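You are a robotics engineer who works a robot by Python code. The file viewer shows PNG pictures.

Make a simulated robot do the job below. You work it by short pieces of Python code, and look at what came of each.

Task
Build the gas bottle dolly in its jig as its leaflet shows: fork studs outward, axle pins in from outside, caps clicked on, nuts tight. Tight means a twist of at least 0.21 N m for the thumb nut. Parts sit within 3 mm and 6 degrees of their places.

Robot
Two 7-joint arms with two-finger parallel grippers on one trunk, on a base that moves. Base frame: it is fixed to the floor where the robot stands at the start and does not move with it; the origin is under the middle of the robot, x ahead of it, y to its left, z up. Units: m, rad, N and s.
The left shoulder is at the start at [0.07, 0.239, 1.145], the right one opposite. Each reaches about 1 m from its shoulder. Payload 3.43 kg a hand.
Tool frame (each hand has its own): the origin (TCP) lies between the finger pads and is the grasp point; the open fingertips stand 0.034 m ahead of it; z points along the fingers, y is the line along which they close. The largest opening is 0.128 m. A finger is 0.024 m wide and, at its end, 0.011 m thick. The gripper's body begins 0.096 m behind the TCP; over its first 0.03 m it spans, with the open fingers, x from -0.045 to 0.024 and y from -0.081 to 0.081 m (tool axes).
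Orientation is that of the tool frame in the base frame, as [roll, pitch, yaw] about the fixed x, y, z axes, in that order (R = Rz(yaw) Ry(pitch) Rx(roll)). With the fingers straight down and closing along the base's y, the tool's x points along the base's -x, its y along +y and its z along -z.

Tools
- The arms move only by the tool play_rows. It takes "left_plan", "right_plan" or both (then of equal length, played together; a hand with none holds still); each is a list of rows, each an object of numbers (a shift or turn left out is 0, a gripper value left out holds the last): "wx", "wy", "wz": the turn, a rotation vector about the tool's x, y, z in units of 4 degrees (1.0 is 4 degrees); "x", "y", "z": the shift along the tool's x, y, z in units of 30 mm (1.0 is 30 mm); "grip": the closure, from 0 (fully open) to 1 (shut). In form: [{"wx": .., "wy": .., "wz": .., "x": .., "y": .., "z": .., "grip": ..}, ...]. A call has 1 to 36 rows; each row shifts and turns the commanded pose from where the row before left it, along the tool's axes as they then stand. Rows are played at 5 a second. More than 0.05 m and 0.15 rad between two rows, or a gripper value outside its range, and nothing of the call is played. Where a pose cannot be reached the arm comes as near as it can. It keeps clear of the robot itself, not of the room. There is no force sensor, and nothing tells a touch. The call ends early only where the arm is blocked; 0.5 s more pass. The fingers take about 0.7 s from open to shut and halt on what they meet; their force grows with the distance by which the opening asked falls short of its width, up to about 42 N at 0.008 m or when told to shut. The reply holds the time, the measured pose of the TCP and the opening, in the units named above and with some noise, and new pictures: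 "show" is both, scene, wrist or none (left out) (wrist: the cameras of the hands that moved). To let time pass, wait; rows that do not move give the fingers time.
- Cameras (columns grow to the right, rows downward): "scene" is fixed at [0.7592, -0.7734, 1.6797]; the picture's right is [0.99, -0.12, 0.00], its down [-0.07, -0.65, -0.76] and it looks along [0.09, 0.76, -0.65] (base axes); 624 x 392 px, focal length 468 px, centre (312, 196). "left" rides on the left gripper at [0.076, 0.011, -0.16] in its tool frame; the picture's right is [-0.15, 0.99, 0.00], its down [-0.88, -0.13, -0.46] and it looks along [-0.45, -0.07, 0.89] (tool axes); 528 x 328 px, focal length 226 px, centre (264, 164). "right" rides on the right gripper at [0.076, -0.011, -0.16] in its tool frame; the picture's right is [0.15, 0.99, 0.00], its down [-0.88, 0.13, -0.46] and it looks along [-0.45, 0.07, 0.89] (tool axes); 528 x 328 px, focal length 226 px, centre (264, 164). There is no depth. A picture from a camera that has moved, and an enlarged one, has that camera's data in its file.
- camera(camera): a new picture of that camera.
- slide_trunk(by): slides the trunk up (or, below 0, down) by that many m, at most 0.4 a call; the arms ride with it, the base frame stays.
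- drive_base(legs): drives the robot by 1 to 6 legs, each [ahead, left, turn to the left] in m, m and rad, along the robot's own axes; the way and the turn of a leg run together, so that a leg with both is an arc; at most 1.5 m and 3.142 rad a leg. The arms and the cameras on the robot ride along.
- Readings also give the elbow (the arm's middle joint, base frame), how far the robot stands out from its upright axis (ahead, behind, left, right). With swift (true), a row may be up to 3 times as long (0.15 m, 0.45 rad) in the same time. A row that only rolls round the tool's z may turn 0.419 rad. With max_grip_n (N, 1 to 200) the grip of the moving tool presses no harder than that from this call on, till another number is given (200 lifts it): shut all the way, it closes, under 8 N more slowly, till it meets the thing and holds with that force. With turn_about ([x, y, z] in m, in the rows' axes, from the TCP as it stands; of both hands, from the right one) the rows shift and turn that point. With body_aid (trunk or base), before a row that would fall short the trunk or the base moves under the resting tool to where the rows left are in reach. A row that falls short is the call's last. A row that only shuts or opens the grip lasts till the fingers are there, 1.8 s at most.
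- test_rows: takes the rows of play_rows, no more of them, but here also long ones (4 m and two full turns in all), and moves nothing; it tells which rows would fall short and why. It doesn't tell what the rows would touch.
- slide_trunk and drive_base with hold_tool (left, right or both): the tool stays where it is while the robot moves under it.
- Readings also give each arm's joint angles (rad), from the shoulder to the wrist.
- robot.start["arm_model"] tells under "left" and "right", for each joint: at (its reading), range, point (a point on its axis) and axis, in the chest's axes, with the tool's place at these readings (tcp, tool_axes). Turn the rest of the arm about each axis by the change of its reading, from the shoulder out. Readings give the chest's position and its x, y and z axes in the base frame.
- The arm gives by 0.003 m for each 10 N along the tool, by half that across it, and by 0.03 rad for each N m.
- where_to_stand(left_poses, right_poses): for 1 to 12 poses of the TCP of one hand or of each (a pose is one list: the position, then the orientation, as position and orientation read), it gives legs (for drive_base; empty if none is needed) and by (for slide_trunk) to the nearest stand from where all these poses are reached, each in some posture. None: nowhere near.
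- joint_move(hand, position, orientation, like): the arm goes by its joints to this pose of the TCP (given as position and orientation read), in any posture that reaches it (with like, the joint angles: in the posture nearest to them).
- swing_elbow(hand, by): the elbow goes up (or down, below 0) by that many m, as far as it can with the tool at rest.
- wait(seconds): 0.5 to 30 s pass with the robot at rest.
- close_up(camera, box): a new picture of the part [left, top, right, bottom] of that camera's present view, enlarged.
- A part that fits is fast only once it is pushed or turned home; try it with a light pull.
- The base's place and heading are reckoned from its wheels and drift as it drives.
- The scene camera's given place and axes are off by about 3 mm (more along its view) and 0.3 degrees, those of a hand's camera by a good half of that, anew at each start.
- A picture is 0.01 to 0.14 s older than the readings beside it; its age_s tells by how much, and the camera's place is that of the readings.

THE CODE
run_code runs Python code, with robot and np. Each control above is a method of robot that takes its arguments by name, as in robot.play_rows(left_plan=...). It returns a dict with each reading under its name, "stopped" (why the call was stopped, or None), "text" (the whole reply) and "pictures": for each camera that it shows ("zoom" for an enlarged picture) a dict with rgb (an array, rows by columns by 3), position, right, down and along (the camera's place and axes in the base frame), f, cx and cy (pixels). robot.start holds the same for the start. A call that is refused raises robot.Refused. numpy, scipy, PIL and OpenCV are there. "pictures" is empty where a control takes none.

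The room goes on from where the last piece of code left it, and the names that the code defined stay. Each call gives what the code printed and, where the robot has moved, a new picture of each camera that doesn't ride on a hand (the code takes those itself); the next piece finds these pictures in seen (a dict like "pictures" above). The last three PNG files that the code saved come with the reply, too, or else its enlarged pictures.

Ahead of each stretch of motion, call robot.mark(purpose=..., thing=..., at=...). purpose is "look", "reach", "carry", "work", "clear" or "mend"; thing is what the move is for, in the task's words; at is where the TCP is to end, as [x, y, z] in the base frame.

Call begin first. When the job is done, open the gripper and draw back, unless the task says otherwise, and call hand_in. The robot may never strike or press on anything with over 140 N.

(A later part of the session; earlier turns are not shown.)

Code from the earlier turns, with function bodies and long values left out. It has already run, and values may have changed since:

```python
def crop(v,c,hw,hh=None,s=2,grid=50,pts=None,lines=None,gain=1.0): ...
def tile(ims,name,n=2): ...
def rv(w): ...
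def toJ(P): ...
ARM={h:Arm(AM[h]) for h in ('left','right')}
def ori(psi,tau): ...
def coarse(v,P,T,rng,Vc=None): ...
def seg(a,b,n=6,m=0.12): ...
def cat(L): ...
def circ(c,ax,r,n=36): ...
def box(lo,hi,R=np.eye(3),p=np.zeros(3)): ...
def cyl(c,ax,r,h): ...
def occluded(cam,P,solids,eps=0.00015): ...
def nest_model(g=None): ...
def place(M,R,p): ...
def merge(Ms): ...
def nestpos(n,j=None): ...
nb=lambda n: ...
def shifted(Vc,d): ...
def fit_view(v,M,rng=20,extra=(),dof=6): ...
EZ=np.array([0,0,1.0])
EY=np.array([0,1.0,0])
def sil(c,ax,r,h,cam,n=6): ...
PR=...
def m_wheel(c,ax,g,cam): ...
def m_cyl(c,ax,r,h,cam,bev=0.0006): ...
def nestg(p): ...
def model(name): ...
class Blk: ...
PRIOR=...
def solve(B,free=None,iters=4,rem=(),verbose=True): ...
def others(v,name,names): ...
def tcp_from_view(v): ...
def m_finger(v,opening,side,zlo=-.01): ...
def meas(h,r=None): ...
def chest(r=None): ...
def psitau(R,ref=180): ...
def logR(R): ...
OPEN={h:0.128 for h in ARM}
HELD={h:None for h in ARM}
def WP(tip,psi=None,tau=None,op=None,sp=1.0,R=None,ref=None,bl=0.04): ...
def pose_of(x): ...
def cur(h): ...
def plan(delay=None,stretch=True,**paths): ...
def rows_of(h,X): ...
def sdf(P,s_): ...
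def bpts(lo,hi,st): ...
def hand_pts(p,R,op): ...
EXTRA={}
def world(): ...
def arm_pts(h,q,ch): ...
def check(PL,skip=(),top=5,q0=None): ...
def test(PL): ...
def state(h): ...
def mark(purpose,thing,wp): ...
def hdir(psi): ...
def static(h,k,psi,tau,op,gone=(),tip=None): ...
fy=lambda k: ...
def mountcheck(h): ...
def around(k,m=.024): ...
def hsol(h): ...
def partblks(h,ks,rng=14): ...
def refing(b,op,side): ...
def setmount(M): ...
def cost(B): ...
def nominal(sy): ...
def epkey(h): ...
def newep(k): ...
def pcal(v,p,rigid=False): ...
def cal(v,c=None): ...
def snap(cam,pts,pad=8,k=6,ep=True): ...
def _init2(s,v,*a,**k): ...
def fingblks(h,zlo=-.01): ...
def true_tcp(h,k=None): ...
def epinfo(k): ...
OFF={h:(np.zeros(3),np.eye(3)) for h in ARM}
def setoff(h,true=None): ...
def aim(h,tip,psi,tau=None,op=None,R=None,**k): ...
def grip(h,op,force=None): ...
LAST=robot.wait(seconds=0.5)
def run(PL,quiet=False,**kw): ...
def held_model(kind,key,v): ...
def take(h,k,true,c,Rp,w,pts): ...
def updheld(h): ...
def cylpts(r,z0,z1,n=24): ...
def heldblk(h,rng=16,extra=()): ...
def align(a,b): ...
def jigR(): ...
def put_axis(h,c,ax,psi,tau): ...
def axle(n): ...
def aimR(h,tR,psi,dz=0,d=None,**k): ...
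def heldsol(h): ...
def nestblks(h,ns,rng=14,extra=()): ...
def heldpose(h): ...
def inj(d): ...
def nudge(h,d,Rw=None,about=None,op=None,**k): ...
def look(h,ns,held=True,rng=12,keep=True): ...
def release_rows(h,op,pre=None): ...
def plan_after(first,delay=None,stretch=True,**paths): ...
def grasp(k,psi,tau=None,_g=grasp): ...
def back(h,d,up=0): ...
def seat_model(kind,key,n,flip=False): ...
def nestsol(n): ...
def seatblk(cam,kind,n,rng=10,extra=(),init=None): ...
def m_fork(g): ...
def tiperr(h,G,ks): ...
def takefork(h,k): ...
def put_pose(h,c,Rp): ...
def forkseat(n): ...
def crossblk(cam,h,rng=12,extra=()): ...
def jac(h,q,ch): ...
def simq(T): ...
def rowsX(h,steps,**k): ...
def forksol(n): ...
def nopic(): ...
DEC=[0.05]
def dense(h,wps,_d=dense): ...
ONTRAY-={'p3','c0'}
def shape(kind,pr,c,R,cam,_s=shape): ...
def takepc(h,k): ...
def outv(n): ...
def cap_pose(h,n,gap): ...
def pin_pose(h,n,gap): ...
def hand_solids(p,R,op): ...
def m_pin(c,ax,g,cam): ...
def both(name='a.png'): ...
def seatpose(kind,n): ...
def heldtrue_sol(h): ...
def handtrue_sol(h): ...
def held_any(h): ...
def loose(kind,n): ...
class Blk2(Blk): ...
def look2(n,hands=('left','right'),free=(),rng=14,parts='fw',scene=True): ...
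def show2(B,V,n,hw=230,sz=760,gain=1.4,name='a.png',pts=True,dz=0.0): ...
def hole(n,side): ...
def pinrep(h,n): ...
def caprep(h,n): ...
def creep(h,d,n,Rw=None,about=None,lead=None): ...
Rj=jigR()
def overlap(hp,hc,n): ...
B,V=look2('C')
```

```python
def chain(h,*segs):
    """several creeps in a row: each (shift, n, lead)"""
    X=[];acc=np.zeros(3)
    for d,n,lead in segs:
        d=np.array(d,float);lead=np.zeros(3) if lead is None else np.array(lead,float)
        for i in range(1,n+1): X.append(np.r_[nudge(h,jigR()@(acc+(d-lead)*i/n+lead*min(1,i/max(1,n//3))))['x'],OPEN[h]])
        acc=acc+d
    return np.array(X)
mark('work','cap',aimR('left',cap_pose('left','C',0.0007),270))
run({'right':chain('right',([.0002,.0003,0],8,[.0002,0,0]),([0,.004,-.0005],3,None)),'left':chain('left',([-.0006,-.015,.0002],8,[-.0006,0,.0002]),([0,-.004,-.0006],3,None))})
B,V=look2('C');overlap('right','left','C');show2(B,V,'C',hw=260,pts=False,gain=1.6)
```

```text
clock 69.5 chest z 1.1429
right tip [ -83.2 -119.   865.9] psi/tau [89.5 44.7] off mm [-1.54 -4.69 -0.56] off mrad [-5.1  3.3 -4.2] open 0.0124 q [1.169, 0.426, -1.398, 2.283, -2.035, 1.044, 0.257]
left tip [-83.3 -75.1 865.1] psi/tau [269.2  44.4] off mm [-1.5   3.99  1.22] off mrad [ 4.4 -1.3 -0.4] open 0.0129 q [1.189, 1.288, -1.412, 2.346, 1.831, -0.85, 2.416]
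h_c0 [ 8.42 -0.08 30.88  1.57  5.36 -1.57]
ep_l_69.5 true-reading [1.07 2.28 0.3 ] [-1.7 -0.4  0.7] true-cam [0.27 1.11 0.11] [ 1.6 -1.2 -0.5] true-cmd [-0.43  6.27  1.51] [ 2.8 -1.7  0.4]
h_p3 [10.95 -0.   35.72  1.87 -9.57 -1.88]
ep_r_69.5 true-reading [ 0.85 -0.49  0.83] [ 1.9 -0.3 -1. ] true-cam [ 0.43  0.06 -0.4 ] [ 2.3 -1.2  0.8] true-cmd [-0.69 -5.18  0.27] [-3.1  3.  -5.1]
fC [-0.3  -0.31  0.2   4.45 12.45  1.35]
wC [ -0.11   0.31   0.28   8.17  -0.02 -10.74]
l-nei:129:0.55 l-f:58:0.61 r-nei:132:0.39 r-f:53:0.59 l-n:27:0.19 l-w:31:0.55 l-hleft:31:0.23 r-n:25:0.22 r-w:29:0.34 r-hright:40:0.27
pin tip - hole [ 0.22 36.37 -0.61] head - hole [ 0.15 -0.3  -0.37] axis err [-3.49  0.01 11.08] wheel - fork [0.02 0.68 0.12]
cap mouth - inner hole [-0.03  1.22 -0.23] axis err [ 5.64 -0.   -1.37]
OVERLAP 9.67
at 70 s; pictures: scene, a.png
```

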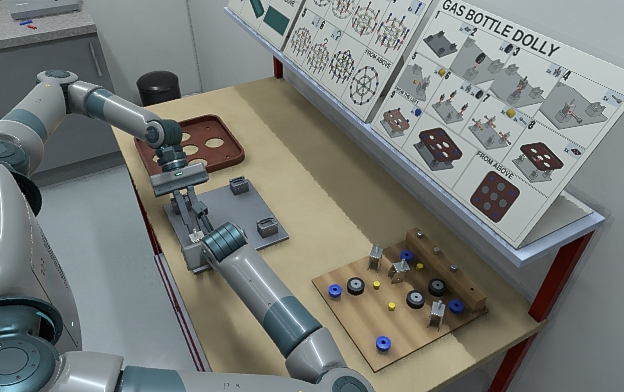

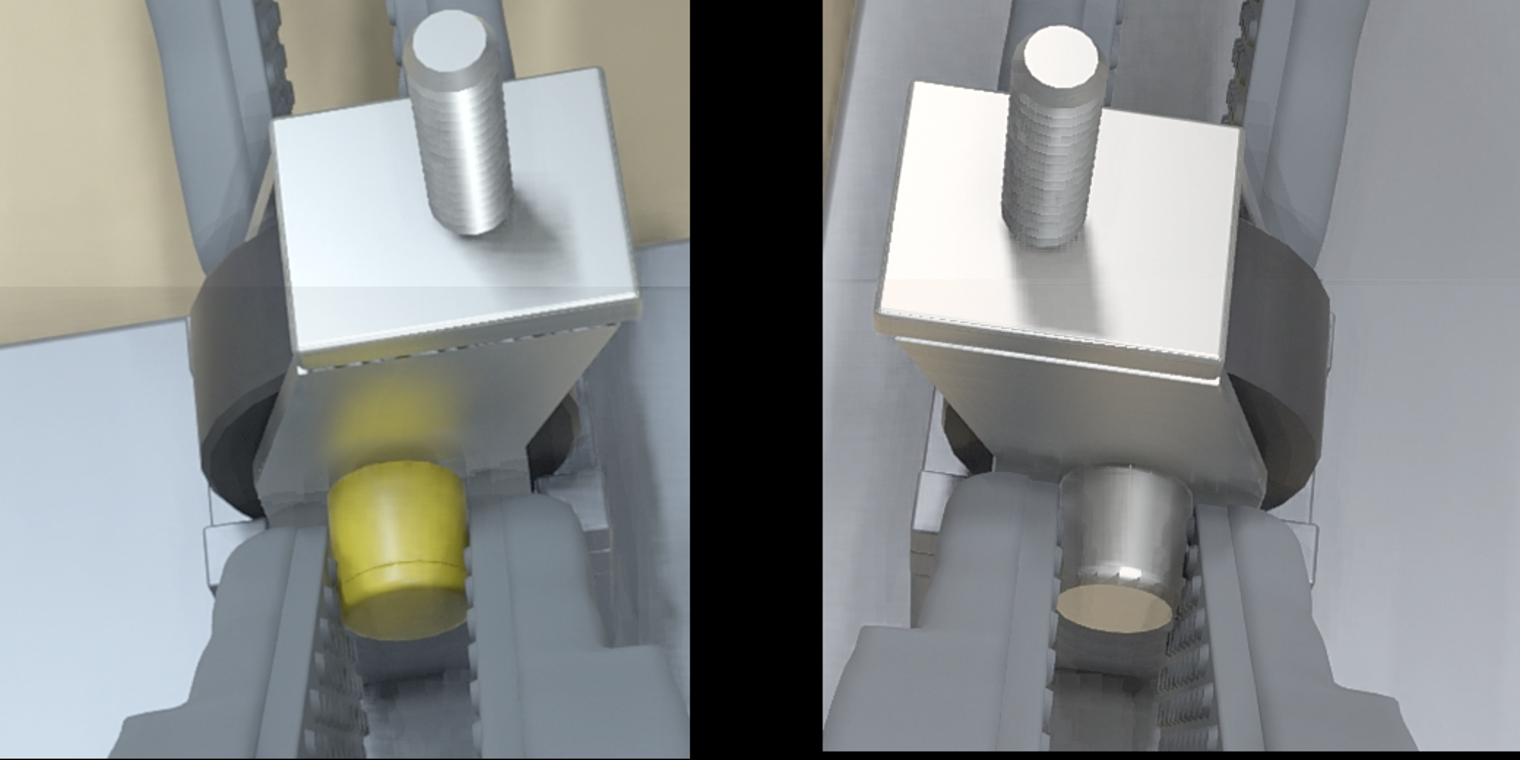

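```python
run({'right':creep('right',Rj@[0,-.0051,.0006],4),'left':creep('left',Rj@[0,.0055,.0005],4)})
B,V=look2('C');overlap('right','left','C');show2(B,V,'C',hw=260,pts=False,gain=1.6)
```

```text
clock 70.7 chest z 1.1429
right tip [ -83.3 -118.8  866.2] psi/tau [89.4 45.1] off mm [-1.64  0.56 -0.9 ] off mrad [ 1.9  1.8 -6.6] open 0.0124 q [1.166, 0.429, -1.398, 2.286, -2.04, 1.038, 0.257]
left tip [-83.6 -75.1 865.5] psi/tau [269.   44.9] off mm [-1.84 -1.54  1.11] off mrad [-3.5  1.1 -4.6] open 0.0129 q [1.185, 1.29, -1.41, 2.344, 1.838, -0.846, 2.407]
h_c0 [ 8.43 -0.07 30.85  1.38  6.36 -1.39]
ep_l_70.7 true-reading [1.14 2.41 0.35] [-0.2 -1.3  3.1] true-cam [-1.    1.48  1.22] [1.6 0.2 0.1] true-cmd [-0.7   0.87  1.46] [-3.7 -0.2 -1.5]
h_p3 [10.91  0.   35.79  1.94 -9.86 -1.95]
ep_r_70.7 true-reading [ 0.78 -0.5   0.75] [1.3 0.2 1. ] true-cam [ 0.76 -1.12  0.75] [ 0.6 -3.8  1.3] true-cmd [-0.87  0.05 -0.14] [ 3.2  2.  -5.6]
fC [-0.31 -0.34  0.19  3.06 12.37 -0.21]
wC [-0.53  0.21  0.22  7.1  -0.01 -7.52]
l-nei:127:0.48 l-f:58:0.55 r-nei:133:0.34 r-f:55:0.61 l-n:26:0.16 l-w:28:0.51 l-hleft:31:0.25 r-n:24:0.21 r-w:30:0.62 r-hright:42:0.24
pin tip - hole [ 0.07 36.49 -0.24] head - hole [-0.03 -0.18 -0.22] axis err [-2.29 -0.    3.65] wheel - fork [-0.39  0.59  0.07]
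cap mouth - inner hole [-0.29  1.41  0.35] axis err [ 6.19 -0.03 -7.51]
OVERLAP 9.61
at 71 s; pictures: scene, a.png
```

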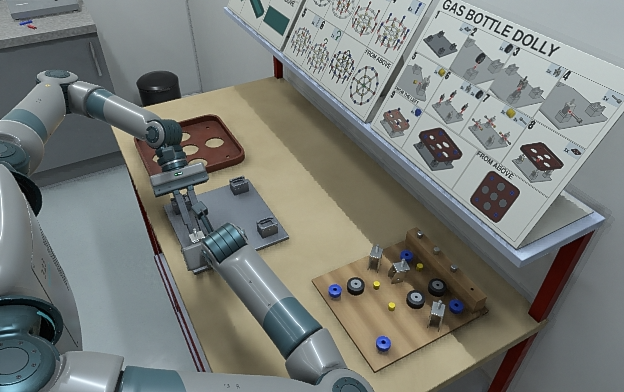

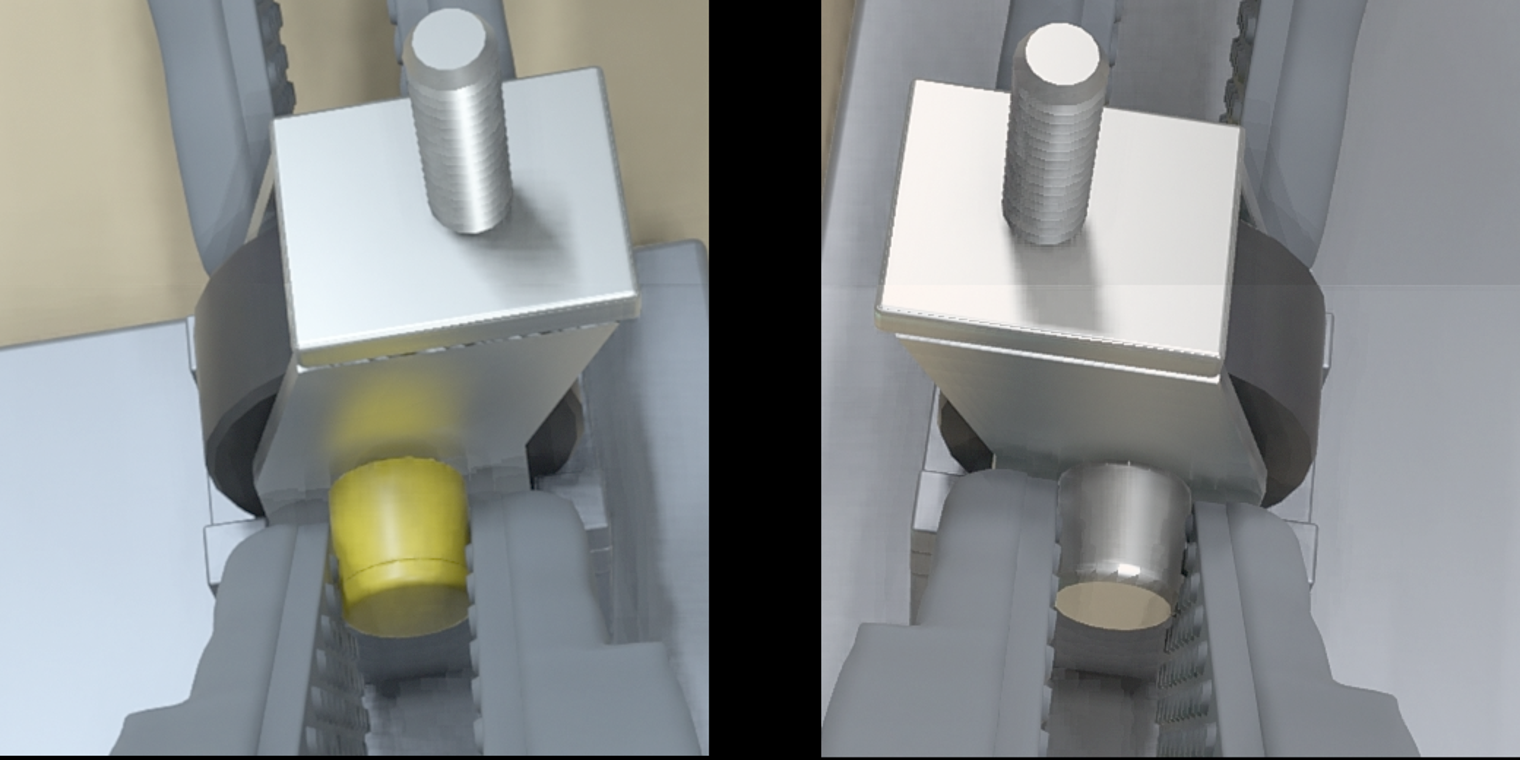

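```python
def castor_sol(n):
    o=outv(n);a=axle(n);return [cyl(a+o*.0195,o,.007,.013),cyl(a-o*.020,o,.0071,.0137)]
mark('clear','cap',nudge('left',back('left',.05)))
run({h:np.array([np.r_[cur(h)['x'],.028]]) for h in ARM});HELD['left']=HELD['right']=None
EXTRA['pC']=castor_sol('C')
OFF['right']=(np.array([-.0015,0,-.0003]),np.eye(3))
G=grasp('w0',168);z_=ori(168,-35)[:,2]
wr=[nudge('right',back('right',.05,.02),sp=.7,bl=.03),aim('right',G-z_*.12+[0,0,.01],166,-33,.052,bl=.05),aim('right',G-z_*.03,168,-35,.052,sp=.6)]
wl=[nudge('left',back('left',.06,.02),sp=.7,bl=.04),WP([.0,.16,1.02],240,20,.042)]
DEC[0]=.1;PL=plan(right=wr,left=wl,stretch=False);check(PL);test(PL)
```

```text
clock 71.3 chest z 1.1429
left tip [-83.9 -71.3 864.7] psi/tau [269.1  44.9] off mm [-2.15  2.25  0.31] off mrad [-3.5  1.8 -3.3] open 0.028 q [1.183, 1.293, -1.408, 2.342, 1.845, -0.848, 2.4]
right tip [ -84.4 -120.   867.6] psi/tau [89.5 45. ] off mm [-2.73 -0.61  0.56] off mrad [-0.1  4.  -4.5] open 0.0284 q [1.166, 0.431, -1.396, 2.288, -2.037, 1.038, 0.255]
left rows 23 ikerr 0.0000 margin (0.14, 6, 10) q [ 1.71  1.22 -1.4   1.76  2.04 -1.84  1.7 ] | fC:6.4@0 pC:6.6@0 wC:9.8@0 C:11.2@0 plate:30.7@0
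right rows 23 ikerr 0.0000 margin (0.22, 6, 14) q [ 1.51  0.47 -1.68  2.01 -2.27  1.6  -1.36] | fC:5.1@0 pC:6.3@0 wC:8.7@0 C:12.4@0 w0:19.0@22
  between arms 42 mm @0
  test: every row is in reach
at 71 s; pictures: scene
```

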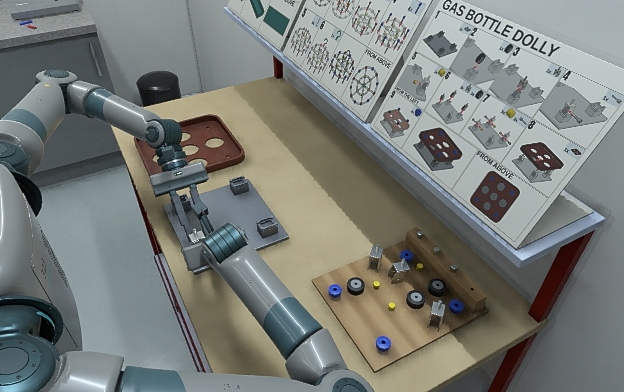

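```python
wl=[nudge('left',back('left',.06,.02),sp=.7,bl=.04),WP([.0,.17,1.0],245,25,.042)]
PL=plan(right=wr,left=wl,stretch=False)
mark('reach','wheel',WP(G,168,-35));run(PL)
def locate(h,ks,rng=16):
    b=partblks(h,ks,rng);solve(b,free=[epkey(h)],rem=(3,),verbose=False);print(' '.join('%s:%d:%.2f'%(x.name,len(x.idx),np.median(np.abs(x.err(PR)))) for x in b));epinfo(epkey(h));return b
b=locate('right',['w0','n0','c1','c2','f0','n1'])
def peek(items,name='a.png',n=2,sz=600,gain=1.4):
    ims=[]
    for cam,c,r in items:
        c=np.array(c,float);v=snap(cam,[c+r*np.array(d) for d in np.vstack([np.eye(3),-np.eye(3)])],1,ep=cam!='scene');Vc=cal(v)
        hw=int(r*Vc.f/((c-Vc.pos)@Vc.R[:,2]));ims.append(crop(Vc,c,hw,s=sz/2/hw,grid=0,gain=gain))
    tile(ims,name,n)
peek([('scene',axle('C')+[0,0,.01],.045),('left',axle('C')+[0,0,.01],.045)])
```

```text
clock 76.2 chest z 1.1433
right tip [ 164.6 -354.1  861.4] psi/tau [167.8 -34.8] off mm [-2.   -0.52  0.32] off mrad [ 1.9  2.5 -3.4] open 0.0513 q [1.625, 0.459, -1.81, 2.035, -2.22, 1.515, -1.272]
left tip [  -0.9  171.5 1000.6] psi/tau [245.3  25.1] off mm [-0.93  1.54  0.61] off mrad [-2.1 -0.6  4.4] open 0.042 q [1.511, 1.271, -1.208, 1.731, 2.053, -1.827, 1.73]
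w0:110:0.36 n0:24:0.27 c1:42:0.82 c2:29:0.80 f0:39:0.41 n1:24:0.11
ep_r_76.2 true-reading [ 0.62 -0.03 -0.39] [-0.5 -0.   0.5] true-cam [-1.08  0.76 -0.7 ] [-0.5  0.   1.8] true-cmd [-1.38 -0.55 -0.07] [ 1.4  2.5 -2.9]
at 76 s; pictures: scene, a.png
```

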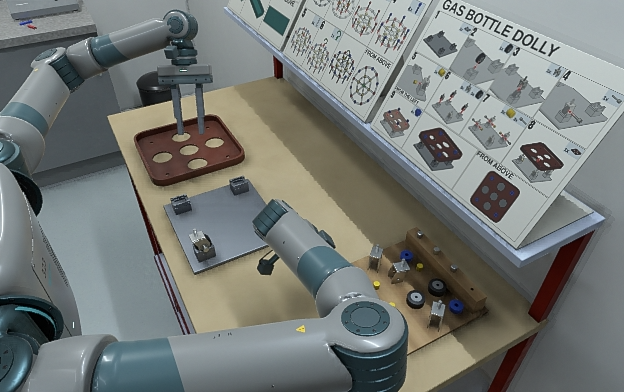

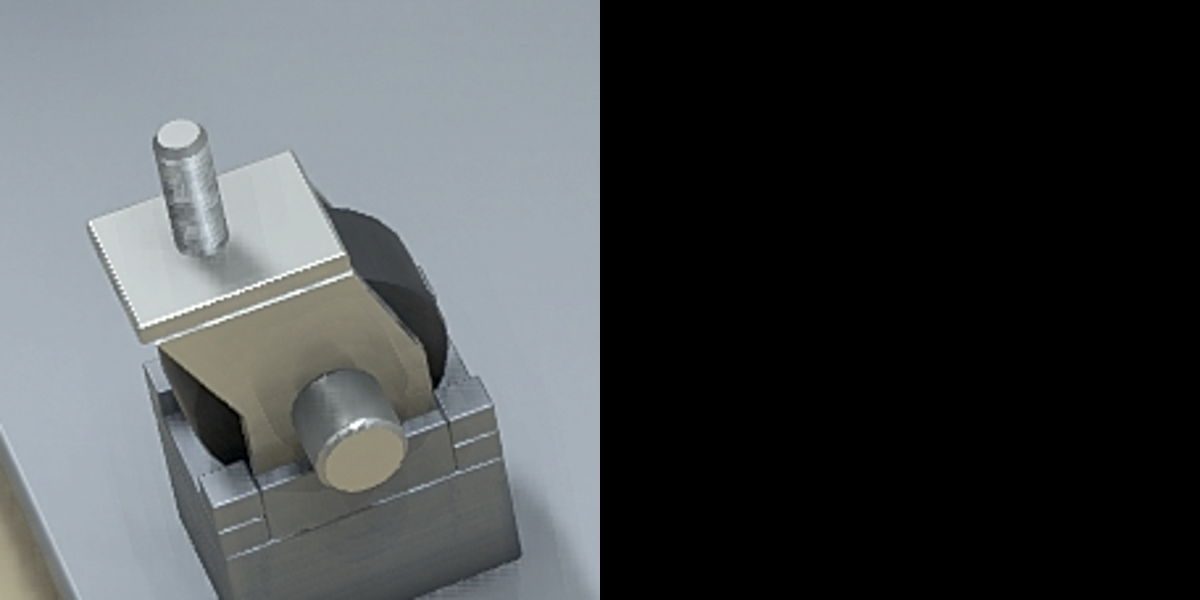

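```python
def descend_grip(h,G,psi,tau,op,force,skip=()):
    setoff(h);DEC[0]=.06
    PL=plan(**{h:[aim(h,G,psi,tau,op,sp=.35)]});check(PL,skip=skip)
    PL[h]=np.vstack([PL[h],np.r_[PL[h][-1,:8],0.0]]);run(PL,max_grip_n=force)
def take_wheel(h,k,refs):
    ONTRAY.discard(k);b=locate(h,refs)
    take(h,k,true_tcp(h),np.r_[PR[k],PR['zt'][0]+PR['wheel'][1]/2],np.eye(3),.039,cylpts(.0197,-.009,.009));key='h_'+k
    PRIOR[key]=(PR[key].copy(),np.array([.0006,.0003,.0006,.01,.015,.01]));print(np.round(PR[key]*1000,2))
    hb=heldblk(h);solve([hb],free=[key],rem=(3,));updheld(h);return hb
descend_grip('right',grasp('w0',168),168,-35,.051,25)
hb=take_wheel('right','w0',['n0','c1','c2','f0','n1'])
def wheel_path(h,n,psi,lift=.09,mid=None):
    tR=put_axis(h,axle(n),-jigR()[:,1]*(1 if psi==90 else -1),psi,55);c=cur(h)['x']
    w=[WP(c[:3]+[-.02,0,lift],c[3],c[4]+3,sp=.8,bl=.05)]+(mid or [])+[aimR(h,tR,psi,.075,bl=.05),aimR(h,tR,psi,.009,sp=.5)]
    return tR,w
OFF['right']=(np.array([-.0006,-.0004,0]),rv([0,0,-.003]))
tR,w=wheel_path('right','A',90,mid=[WP([-.02,-.05,1.0],110,25,bl=.08)])
PL=plan(right=w);check(PL,skip=['tray']);test(PL);tile([hb.show(sz=400)],'a.png',1)
```

```text
right offset [-1.38 -0.55 -0.07] [ 1.4  2.5 -2.9]
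right rows 5 ikerr 0.0000 margin (0.52, 6, 3) q [ 1.54  0.46 -1.78  1.96 -2.29  1.49 -1.35] | tray:2.0@4 w0:5.1@4 table:8.0@4 n0:19.5@3 c1:32.3@4
  between arms 359 mm @0
clock 78.8 chest z 1.1433
right tip [ 182.  -357.3  836.5] psi/tau [168.1 -35.1] off mm [-1.24 -0.73  0.2 ] off mrad [-4.9  2.6 -1.6] open 0.0389 q [1.59, 0.454, -1.833, 1.974, -2.264, 1.468, -1.304]
n0:24:0.42 c1:43:0.92 c2:50:0.76 f0:23:0.42 n1:24:0.15
ep_r_78.8 true-reading [ 0.26 -0.03 -0.26] [0.5 1.5 1.3] true-cam [-0.51  1.18  0.33] [-0.6 -0.8 -0.1] true-cmd [-0.99 -0.76 -0.06] [-4.5  4.1 -0.4]
[-0.4   0.   34.09  0.    0.    0.  ]
h_w0 [-0.29  0.02 33.99  1.96  3.64 -1.38] +- [0.18 0.06 0.4  6.54 3.27 8.47]
r:h_w0:92:0.23
right rows 24 ikerr 0.0000 margin (0.2, 6, 7) q [ 1.44 -0.01 -1.74  1.89 -2.27  0.59  0.66] | A:2.9@23 table:12.9@0 n0:13.8@1 c1:22.2@0 fC:28.6@23
  between arms 100 mm @18
  test: every row is in reach
at 79 s; pictures: scene, a.png
```

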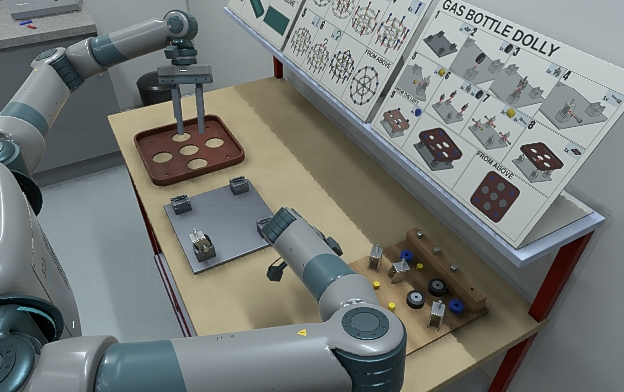

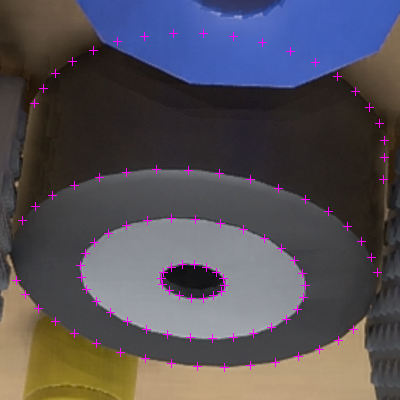

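```python
mark('carry','wheel',aimR('right',tR,90));run(PL)
def wheelrep(h,n): c,Rp=heldpose(h);print('wheel-axle',inj(c-axle(n)),inj(Rp[:,2]));return c,Rp
B,V=look2('A',parts='');wheelrep('right','A');show2(B,V,'A',hw=250);print(toJ(LAST['right_elbow']))
```

```text
clock 84.0 chest z 1.1445
right tip [-79.8  91.8 882.7] psi/tau [90.3 54.8] off mm [ 0.74 -1.7  -0.07] off mrad [-0.7  3.2  3.5] open 0.0389 q [1.171, -0.002, -1.477, 1.904, -2.218, 0.864, 0.353]
ep_l_84.0 true-reading [-0.07  0.49  0.48] [-0.2 -0.8 -0.2] true-cam [1.9  0.25 0.97] [ 1.4 -1.  -0.1] true-cmd [-0.9   1.99  1.09] [-2.4 -1.4  4.2]
h_w0 [-0.38  0.03 34.19  0.05  8.04 -0.06]
ep_r_84.0 true-reading [-0.67  0.78 -0.56] [ 0.1 -0.9 -1.8] true-cam [-0.38 -0.93 -1.35] [-1.5 -0.2 -0.7] true-cmd [ 0.06 -0.92 -0.63] [-0.6  2.4  1.7]
l-nei:135:0.68 l-n:72:0.31 r-nei:131:0.22 r-n:57:0.35 l-hright:108:0.36 r-hright:115:0.61
wheel-axle [ 0.68 -0.4   8.18] [   2.37 -999.99   -3.81]
[-0.0246 -0.4535  0.9807]
at 84 s; pictures: scene, a.png
```

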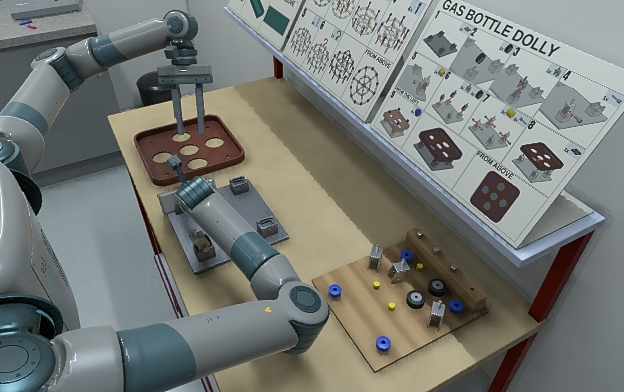

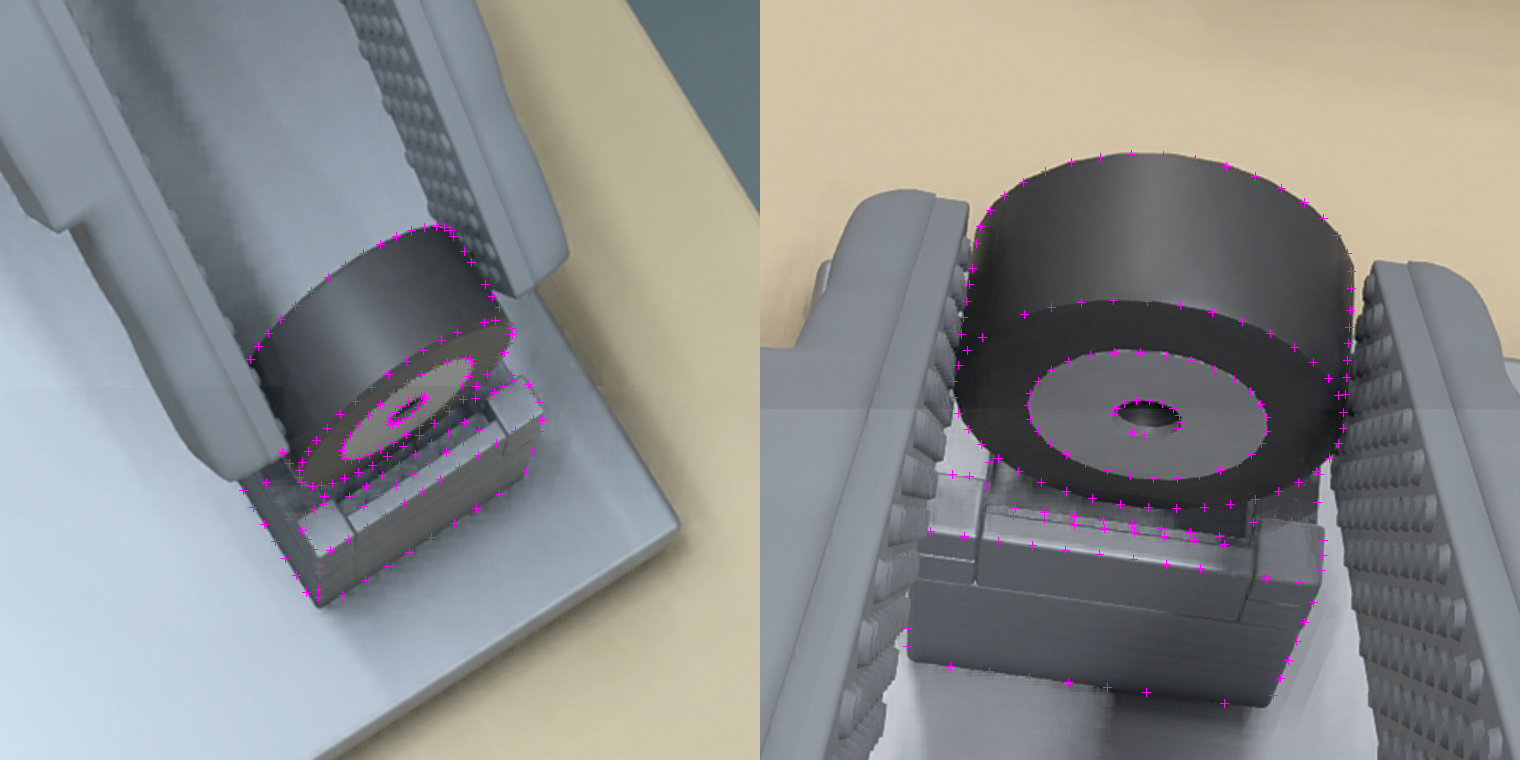

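```python
def lower_wheel(h,n):
    c,Rp=heldpose(h);d=axle(n)+EZ*.0002-c
    run({h:creep(h,d,5,lead=d*[1,1,0])})
lower_wheel('right','A')
B,V=look2('A',parts='');wheelrep('right','A');show2(B,V,'A',hw=250,pts=False,sz=500)
```

```text
clock 85.4 chest z 1.1445
right tip [-82.3  93.2 875.7] psi/tau [90.4 54.9] off mm [-1.1  -0.66  0.97] off mrad [1.3 3.2 5.5] open 0.0389 q [1.157, 0.0, -1.484, 1.902, -2.232, 0.859, 0.349]
ep_l_85.4 true-reading [-0.03  0.49  0.44] [-0.3 -0.8 -0.3] true-cam [1.9  0.16 0.93] [ 1.4 -1.  -0.2] true-cmd [-0.86  1.99  1.05] [-2.4 -1.4  4.1]
h_w0 [-0.35  0.03 34.16 -0.14  8.42  0.07]
ep_r_85.4 true-reading [ 0.32 -0.64 -1.24] [-1.8 -1.2 -3.8] true-cam [-0.35 -0.22 -0.2 ] [-0.7  0.6  0.1] true-cmd [-0.79 -1.3  -0.27] [-0.5  2.   1.8]
l-nei:135:0.68 l-n:72:0.29 r-nei:131:0.28 r-n:52:0.27 l-hright:103:0.30 r-hright:106:0.67
wheel-axle [-0.85 -0.39  0.61] [   2.24 -999.99   -4.27]
at 85 s; pictures: scene, a.png
```

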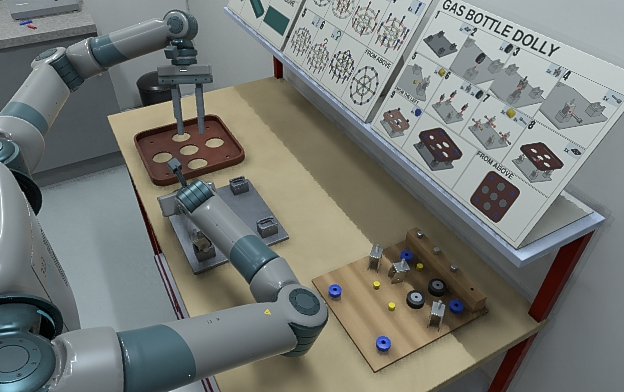

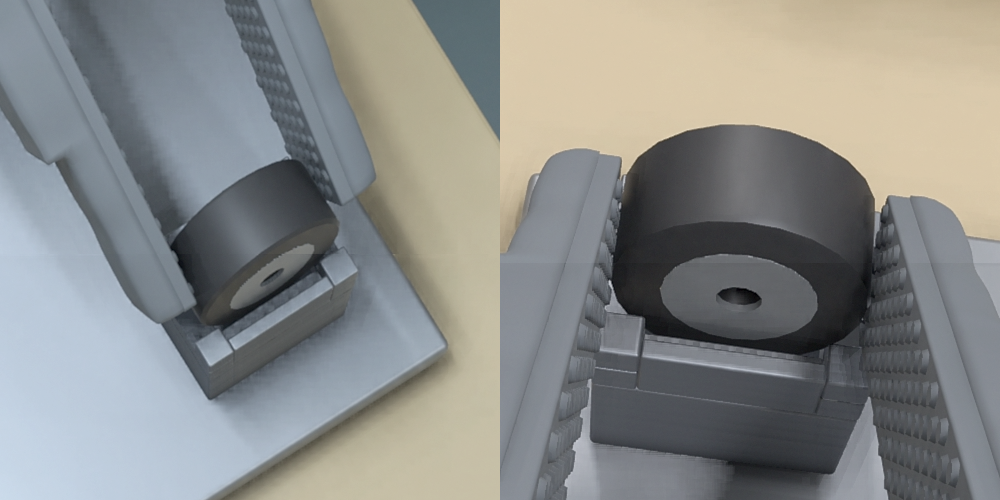

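```python
def release(h,op,d=None,thing='wheel'):
    mark('clear',thing,nudge(h,back(h,.04,.03)))
    run({h:release_rows(h,op,None if d is None else nudge(h,jigR()@np.array(d)))},quiet=True);HELD[h]=None
release('right',.054,[.0004,0,-.0005]);EXTRA['wA']=[cyl(axle('A'),EY,.0197,.018)]
OFF['right']=(np.array([-.0015,-.0003,0]),np.eye(3))
for ps in(170,176,182): static('right','w3',ps,-35,.050)
ps=176;G=grasp('w3',ps);z_=ori(ps,-35)[:,2]
wr=[nudge('right',back('right',.04,.06),sp=.7,bl=.04),WP([.05,-.2,1.0],130,10,.05,bl=.1),aim('right',G-z_*.13,ps-2,-33,.05,bl=.05),aim('right',G-z_*.03,ps,-35,.050,sp=.6)]
DEC[0]=.1;PL=plan(right=wr);check(PL);test(PL)
```

```text
r w3 170 -35 err0.000 m0.69 j5 [ 1.54  0.51 -1.76  1.45 -2.18  1.14 -1.83] f3:8 f1:9 rack:9 n3:11
r w3 176 -35 err0.000 m0.70 j5 [ 1.53  0.54 -1.75  1.47 -2.16  1.08 -1.95] f1:7 f3:8 n3:12 rack:13
r w3 182 -35 err0.000 m0.74 j5 [ 1.53  0.57 -1.74  1.47 -2.13  1.02 -2.07] f3:9 f1:10 n3:12 rack:14
right rows 25 ikerr 0.0000 margin (0.22, 6, 13) q [ 1.46  0.58 -1.57  1.55 -2.21  1.22 -1.99] | wA:7.0@0 A:7.8@0 f1:10.0@24 f3:10.8@24 w3:18.2@24
  between arms 117 mm @2
  test: every row is in reach
at 86 s; pictures: scene
```

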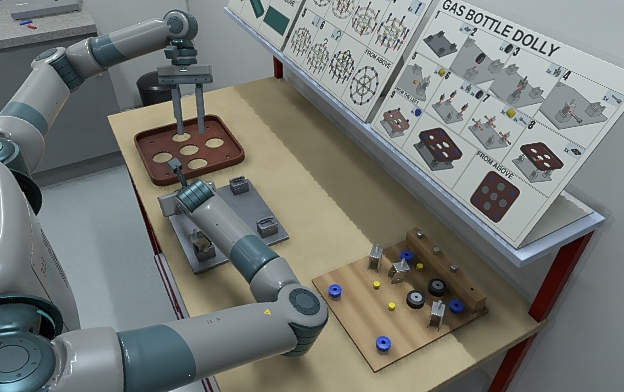

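```python
_check=check
def check(PL,skip=(),top=5,sub=3):
    P2={}
    for h,X in PL.items():
        X0=np.vstack([np.r_[cur(h)['x'],OPEN[h]],X]);t=np.arange(1,len(X)*sub+1)/sub
        P2[h]=np.array([np.interp(t,np.arange(len(X0)),X0[:,k]) for k in range(9)]).T
    _check(P2,skip,top)
ps=180;G=grasp('w3',ps);z_=ori(ps,-35)[:,2]
wr=[nudge('right',back('right',.04,.06),sp=.7,bl=.04),WP([.05,-.2,1.0],130,10,.05,bl=.1),aim('right',G-z_*.14,ps-1,-34,.05,bl=.04),aim('right',G-z_*.03,ps,-35,.050,sp=.6)]
PL=plan(right=wr);check(PL)
mark('reach','wheel',WP(G,ps,-35));run(PL)
sb=seatblk('left','w','A');solve([sb],free=['wA'],rem=(3,))
b=locate('right',['w3','w2','n3','c3','p2','p3'][:5]);tile([sb.show(sz=400),b[0].show(sz=400)],'a.png',2)
```

```text
right rows 78 ikerr 0.0000 margin (0.2, 6, 39) q [ 1.49  0.6  -1.62  1.55 -2.17  1.15 -2.05] | A:5.7@0 wA:7.0@0 f3:10.9@77 f1:11.9@77 w3:18.2@77
  between arms 116 mm @9
clock 91.8 chest z 1.1439
right tip [ 323.6 -450.1  861.4] psi/tau [179.9 -34.9] off mm [-1.36 -1.2   0.64] off mrad [ 0.5  1.9 -1.4] open 0.0507 q [1.529, 0.609, -1.665, 1.581, -2.155, 1.138, -2.014]
wA [ 0.82 -0.83  0.18 10.97  0.   -1.4 ] +- [ 0.24  0.29  1.05  5.3  30.    5.7 ]
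l:wA:113:0.28
w3:116:0.44 w2:112:0.64 n3:24:0.20 c3:42:0.60 p2:47:0.96
ep_r_91.8 true-reading [ 0.32 -0.14 -0.29] [ 0.6 -0.3  1.4] true-cam [-1.16  0.4  -1.19] [-1.6 -1.2  1.9] true-cmd [-1.04 -1.34  0.35] [ 1.1  1.6 -0. ]
at 92 s; pictures: scene, a.png
```

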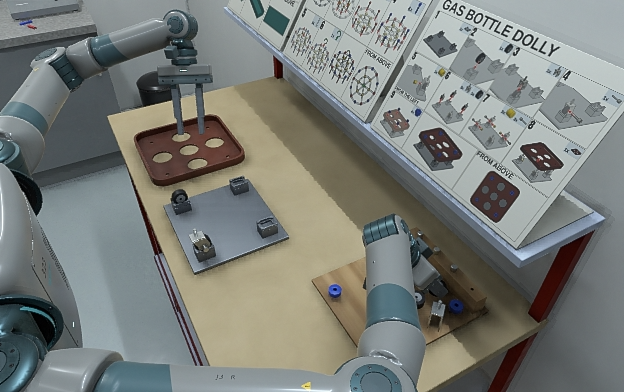

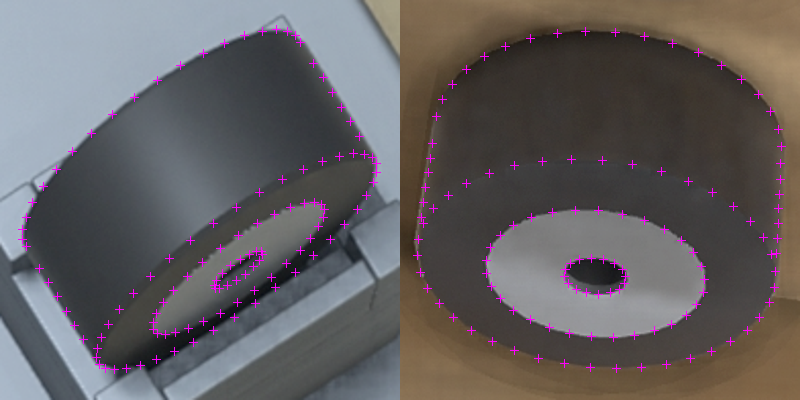

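```python
descend_grip('right',grasp('w3',180),180,-35,.050,25)
hb=take_wheel('right','w3',['w2','n3','c3','p2'])
OFF['right']=(np.array([-.0006,-.0008,0]),rv([0,0,0]))
tR=put_axis('right',axle('B'),-jigR()[:,1],90,55)
w=[nudge('right',[-.002,0,.015],sp=.4,bl=.01),nudge('right',back('right',.14,.015),sp=.8,bl=.04),WP([.14,-.18,1.0],130,5,bl=.1),aimR('right',tR,90,.075,bl=.05),aimR('right',tR,90,.009,sp=.5)]
DEC[0]=.1;PL=plan(right=w);check(PL,skip=['tray']);test(PL);tile([hb.show(sz=400)],'a.png',1)
```

```text
right offset [-1.04 -1.34  0.35] [ 1.1  1.6 -0. ]
right rows 15 ikerr 0.0000 margin (0.7, 5, 3) q [ 1.51  0.56 -1.72  1.47 -2.15  1.06 -2.03] | tray:1.6@14 w3:4.1@14 f1:7.3@14 table:7.6@14 f3:9.9@1
  between arms 359 mm @0
clock 93.8 chest z 1.1439
right tip [ 340.4 -449.4  837.8] psi/tau [180.1 -35.1] off mm [-1.27 -1.58  1.94] off mrad [-1.8 -0.6  1.1] open 0.0392 q [1.494, 0.576, -1.674, 1.503, -2.18, 1.091, -2.033]
w2:113:0.61 n3:24:0.39 c3:44:0.34 p2:45:0.85
ep_r_93.8 true-reading [-0.12  0.04 -0.91] [-0.5 -0.2 -0.2] true-cam [-1.08 -1.31 -0.3 ] [-1.3  1.3 -0.4] true-cmd [-1.39 -1.54  1.03] [-2.4 -0.7  0.9]
[-0.64  0.   35.08  0.    0.    0.  ]
h_w3 [-0.49 -0.02 34.72  2.84 -3.75 -1.98] +- [0.16 0.06 0.37 6.61 3.5  8.51]
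r:h_w3:108:0.24
right rows 81 ikerr 0.0000 margin (0.18, 6, 30) q [ 1.5  -0.02 -1.76  1.41 -1.35  0.43 -0.32] | B:3.3@80 rack:4.1@0 table:7.4@0 f1:13.2@1 f3:14.0@0
  between arms 91 mm @67
  test: every row is in reach
at 94 s; pictures: scene, a.png
```

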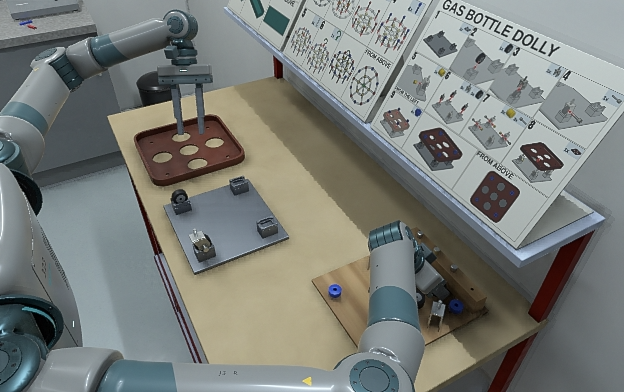

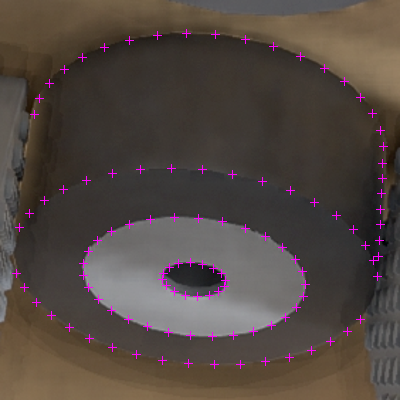

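```python
mark('carry','wheel',aimR('right',tR,90));run(PL)
B,V=look2('B',parts='');wheelrep('right','B');show2(B,V,'B',hw=250,sz=600);print(toJ(LAST['right_elbow']))
```

```text
clock 99.5 chest z 1.1441
right tip [ 85.   91.6 885.2] psi/tau [89.8 55. ] off mm [-0.47 -0.89  1.86] off mrad [-1.3  3.2  2.2] open 0.0389 q [1.229, -0.009, -1.372, 1.433, -1.717, 0.771, -0.274]
ep_l_99.5 true-reading [-0.11  0.54  0.16] [-0.5 -1.  -0.1] true-cam [1.82 0.2  0.65] [ 1.2 -1.1 -0. ] true-cmd [-0.94  2.04  0.77] [-2.6 -1.6  4.3]
h_w3 [-0.54  0.02 34.89  3.11  1.94 -2.2 ]
ep_r_99.5 true-reading [ 0.77 -0.56 -1.59] [-0.3  0.4  0.2] true-cam [ 0.97 -0.48  0.03] [-0.7 -0.9 -1. ] true-cmd [ 0.3  -1.45  0.27] [-1.6  3.6  2.4]
l-nei:88:0.31 l-n:80:0.53 r-nei:83:0.41 r-n:58:0.35 l-hright:104:0.31 r-hright:117:0.51
wheel-axle [ 0.93 -0.54  9.14] [   2.77 -999.99   -4.07]
[-0.015  -0.4557  1.0034]
at 99 s; pictures: scene, a.png
```

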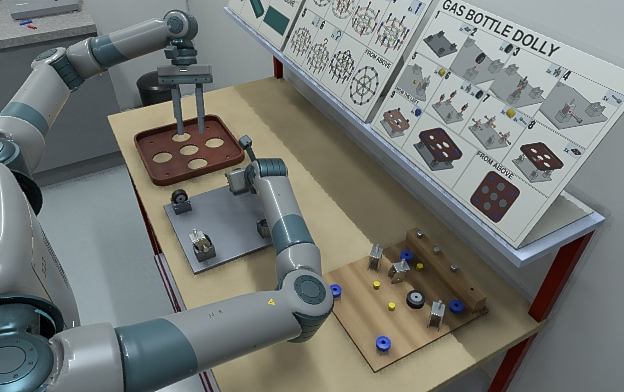

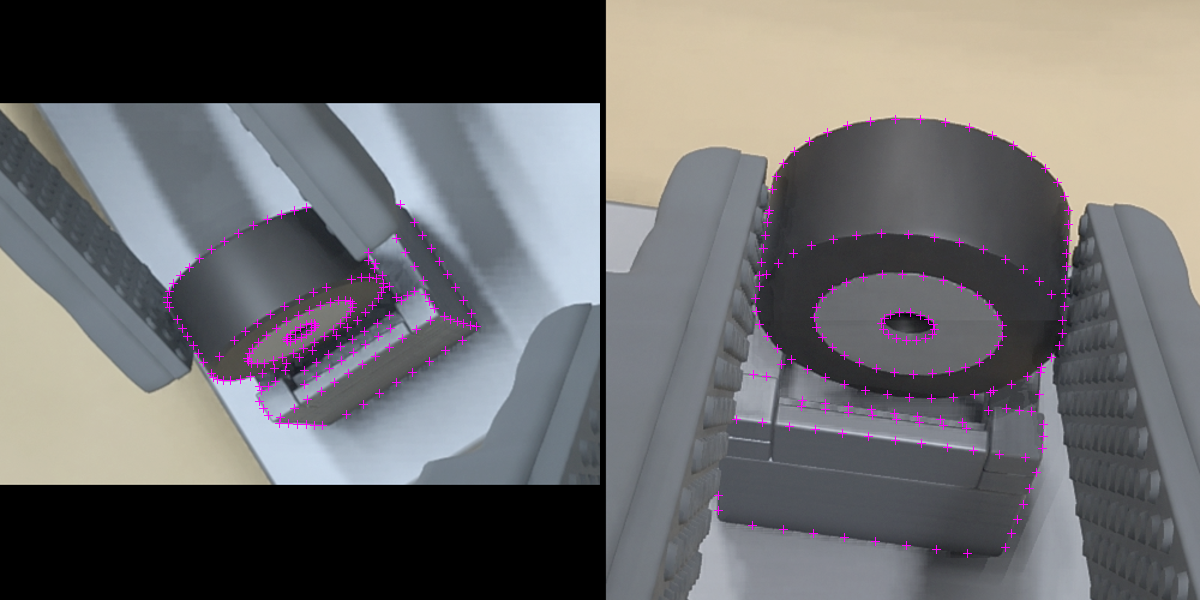

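```python
def lower_wheel(h,n,gain=(.6,1.15,1)):
    c,Rp=heldpose(h);d=(axle(n)+EZ*.0001-c)*gain
    run({h:creep(h,d,5,lead=d*[1,1,0])})
lower_wheel('right','B')
B,V=look2('B',parts='');wheelrep('right','B');show2(B,V,'B',hw=250,pts=False,sz=500)
```

```text
clock 100.8 chest z 1.1441
right tip [ 85.   91.1 876. ] psi/tau [89.7 55.2] off mm [ 0.03 -1.96  1.68] off mrad [1.7 3.2 1.2] open 0.0389 q [1.215, -0.009, -1.377, 1.428, -1.723, 0.761, -0.281]
ep_l_100.8 true-reading [-0.09  0.56  0.16] [-0.5 -1.   0. ] true-cam [1.82 0.23 0.65] [ 1.2 -1.   0.1] true-cmd [-1.01  2.1   0.77] [-2.6 -1.6  4.5]
h_w3 [-0.57  0.01 34.97  2.3   1.79 -1.62]
ep_r_100.8 true-reading [ 0.2   0.03 -1.25] [-1.   0.5  0.7] true-cam [ 1.   -0.29 -0.57] [ 0.5 -1.3  0.7] true-cmd [ 0.23 -1.93  0.43] [0.7 3.7 1.9]
l-nei:87:0.29 l-n:75:0.56 r-nei:87:0.45 r-n:52:0.37 l-hright:101:0.29 r-hright:105:0.58
wheel-axle [ 0.3  -0.34  0.18] [   1.27 -999.98   -6.19]
at 101 s; pictures: scene, a.png
```

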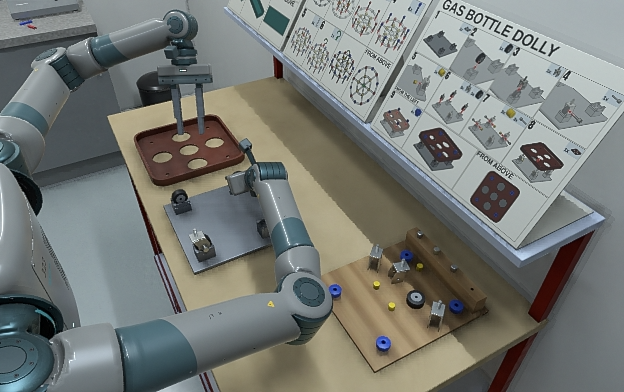

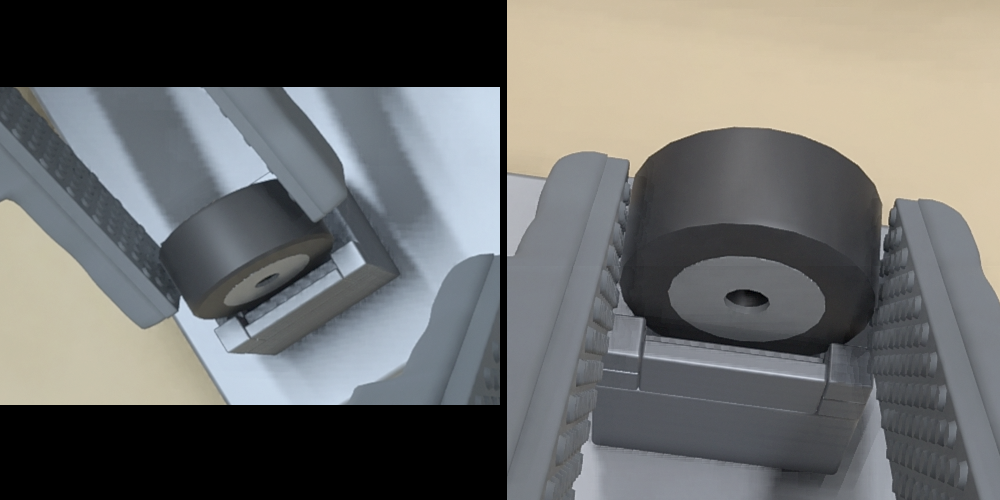

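```python
release('right',.054);EXTRA['wB']=[cyl(axle('B'),EY,.0197,.018)]
OFF['right']=(np.array([-.0013,-.001,0.0003]),np.eye(3))
for ps in(155,162,170): static('right','w2',ps,-35,.050)
ps=162;G=grasp('w2',ps);z_=ori(ps,-35)[:,2]
wr=[nudge('right',back('right',.04,.06),sp=.7,bl=.04),WP([.1,-.2,1.0],125,5,.05,bl=.1),aim('right',G-z_*.13,ps-1,-34,.05,bl=.04),aim('right',G-z_*.03,ps,-35,.050,sp=.6)]
DEC[0]=.1;PL=plan(right=wr);check(PL);test(PL)
```

```text
r w2 155 -35 err0.000 m0.61 j6 [ 1.54  0.52 -1.77  1.65 -2.23  1.4  -1.45] f1:10 f3:13 c2:27 c1:44
r w2 162 -35 err0.000 m0.62 j5 [ 1.54  0.56 -1.76  1.68 -2.25  1.33 -1.56] f3:10 f1:14 c2:31 c1:40
r w2 170 -35 err0.000 m0.61 j5 [ 1.54  0.61 -1.76  1.71 -2.25  1.24 -1.69] f3:9 f1:16 c2:34 c1:37
right rows 72 ikerr 0.0000 margin (0.19, 6, 38) q [ 1.5   0.58 -1.64  1.75 -2.26  1.44 -1.58] | B:6.2@0 wB:7.3@0 w2:17.8@71 f1:20.3@67 f3:24.0@71
  between arms 103 mm @8
  test: every row is in reach
at 101 s; pictures: scene
```

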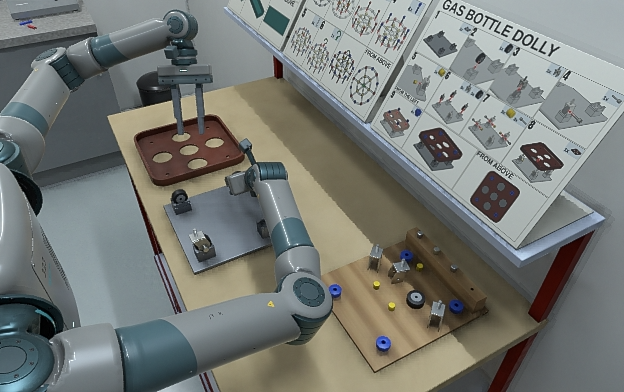

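```python
mark('reach','wheel',WP(G,ps,-35));run(PL)
b=locate('right',['w2','c2','c1','n3','f3','f1'])
assert np.median(np.abs(b[0].err(PR)))<1.0
descend_grip('right',grasp('w2',ps),ps,-35,.050,25)
hb=take_wheel('right','w2',['c2','c1','n3','f3','f1'])
OFF['right']=(np.array([0,-.0008,0]),rv([0,0,0]))
tR=put_axis('right',axle('D'),-jigR()[:,1],90,55)
w=[nudge('right',[-.002,0,.012],sp=.4,bl=.01),nudge('right',back('right',.11,.015),sp=.8,bl=.04),aimR('right',tR,90,.075,bl=.06),aimR('right',tR,90,.009,sp=.5)]
DEC[0]=.1;PL=plan(right=w);check(PL,skip=['tray']);test(PL);tile([hb.show(sz=400)],'a.png',1)
```

```text
clock 106.7 chest z 1.1447
right tip [ 260.6 -446.5  863.9] psi/tau [161.8 -35. ] off mm [-1.73 -0.95  3.46] off mrad [-1.   1.2 -3.5] open 0.0504 q [1.604, 0.569, -1.778, 1.77, -2.208, 1.381, -1.504]
w2:115:0.41 c2:48:0.68 c1:45:0.41 n3:5:0.88 f3:70:0.45 f1:101:0.49
ep_r_106.7 true-reading [ 0.34 -0.15 -1.02] [ 0.3 -4.1  1.3] true-cam [-0.04  0.58  0.25] [ 1.6 -2.4  2.9] true-cmd [-1.39 -1.1   2.44] [-0.7 -2.9 -2.2]
right offset [-1.39 -1.1   2.44] [-0.7 -2.9 -2.2]
right rows 15 ikerr 0.0000 margin (0.61, 5, 6) q [ 1.52  0.55 -1.74  1.67 -2.25  1.34 -1.57] | tray:-0.4@14 w2:4.0@14 table:5.6@14 f3:10.7@14 f1:12.3@8
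  between arms 359 mm @0
clock 109.0 chest z 1.1447
right tip [ 276.1 -451.3  835.4] psi/tau [162.1 -34.9] off mm [-2.66 -0.45  1.65] off mrad [-4.5  0.3 -0. ] open 0.0387 q [1.562, 0.557, -1.792, 1.698, -2.239, 1.323, -1.536]
numpy/_core/fromnumeric.py:3860: RuntimeWarning: Mean of empty slice.
  return _methods._mean(a, axis=axis, dtype=dtype,
numpy/_core/_methods.py:144: RuntimeWarning: invalid value encountered in scalar divide
  ret = ret.dtype.type(ret / rcount)
c2:43:0.55 c1:47:0.45 n3:0:nan f3:75:0.37 f1:114:0.44
ep_r_109.0 true-reading [ 1.19 -0.78 -0.38] [ 0.3 -1.6  0.1] true-cam [-0.82  0.79  0.15] [-0.1 -1.5 -0.2] true-cmd [-1.47 -1.23  1.27] [-4.2 -1.3  0.1]
[-1.44  0.   33.39  0.    0.    0.  ]
h_w2 [-0.91  0.02 33.1   0.42  2.03 -0.3 ] +- [0.16 0.06 0.37 6.53 3.23 8.47]
r:h_w2:99:0.27
right rows 72 ikerr 0.0000 margin (0.24, 6, 21) q [ 1.5   0.41 -1.77  1.76 -1.28  0.45 -0.48] | D:3.2@71 table:6.9@0 f3:14.8@2 f1:18.0@0 c2:24.1@5
  between arms 257 mm @59
  test: every row is in reach
at 109 s; pictures: scene, a.png
```

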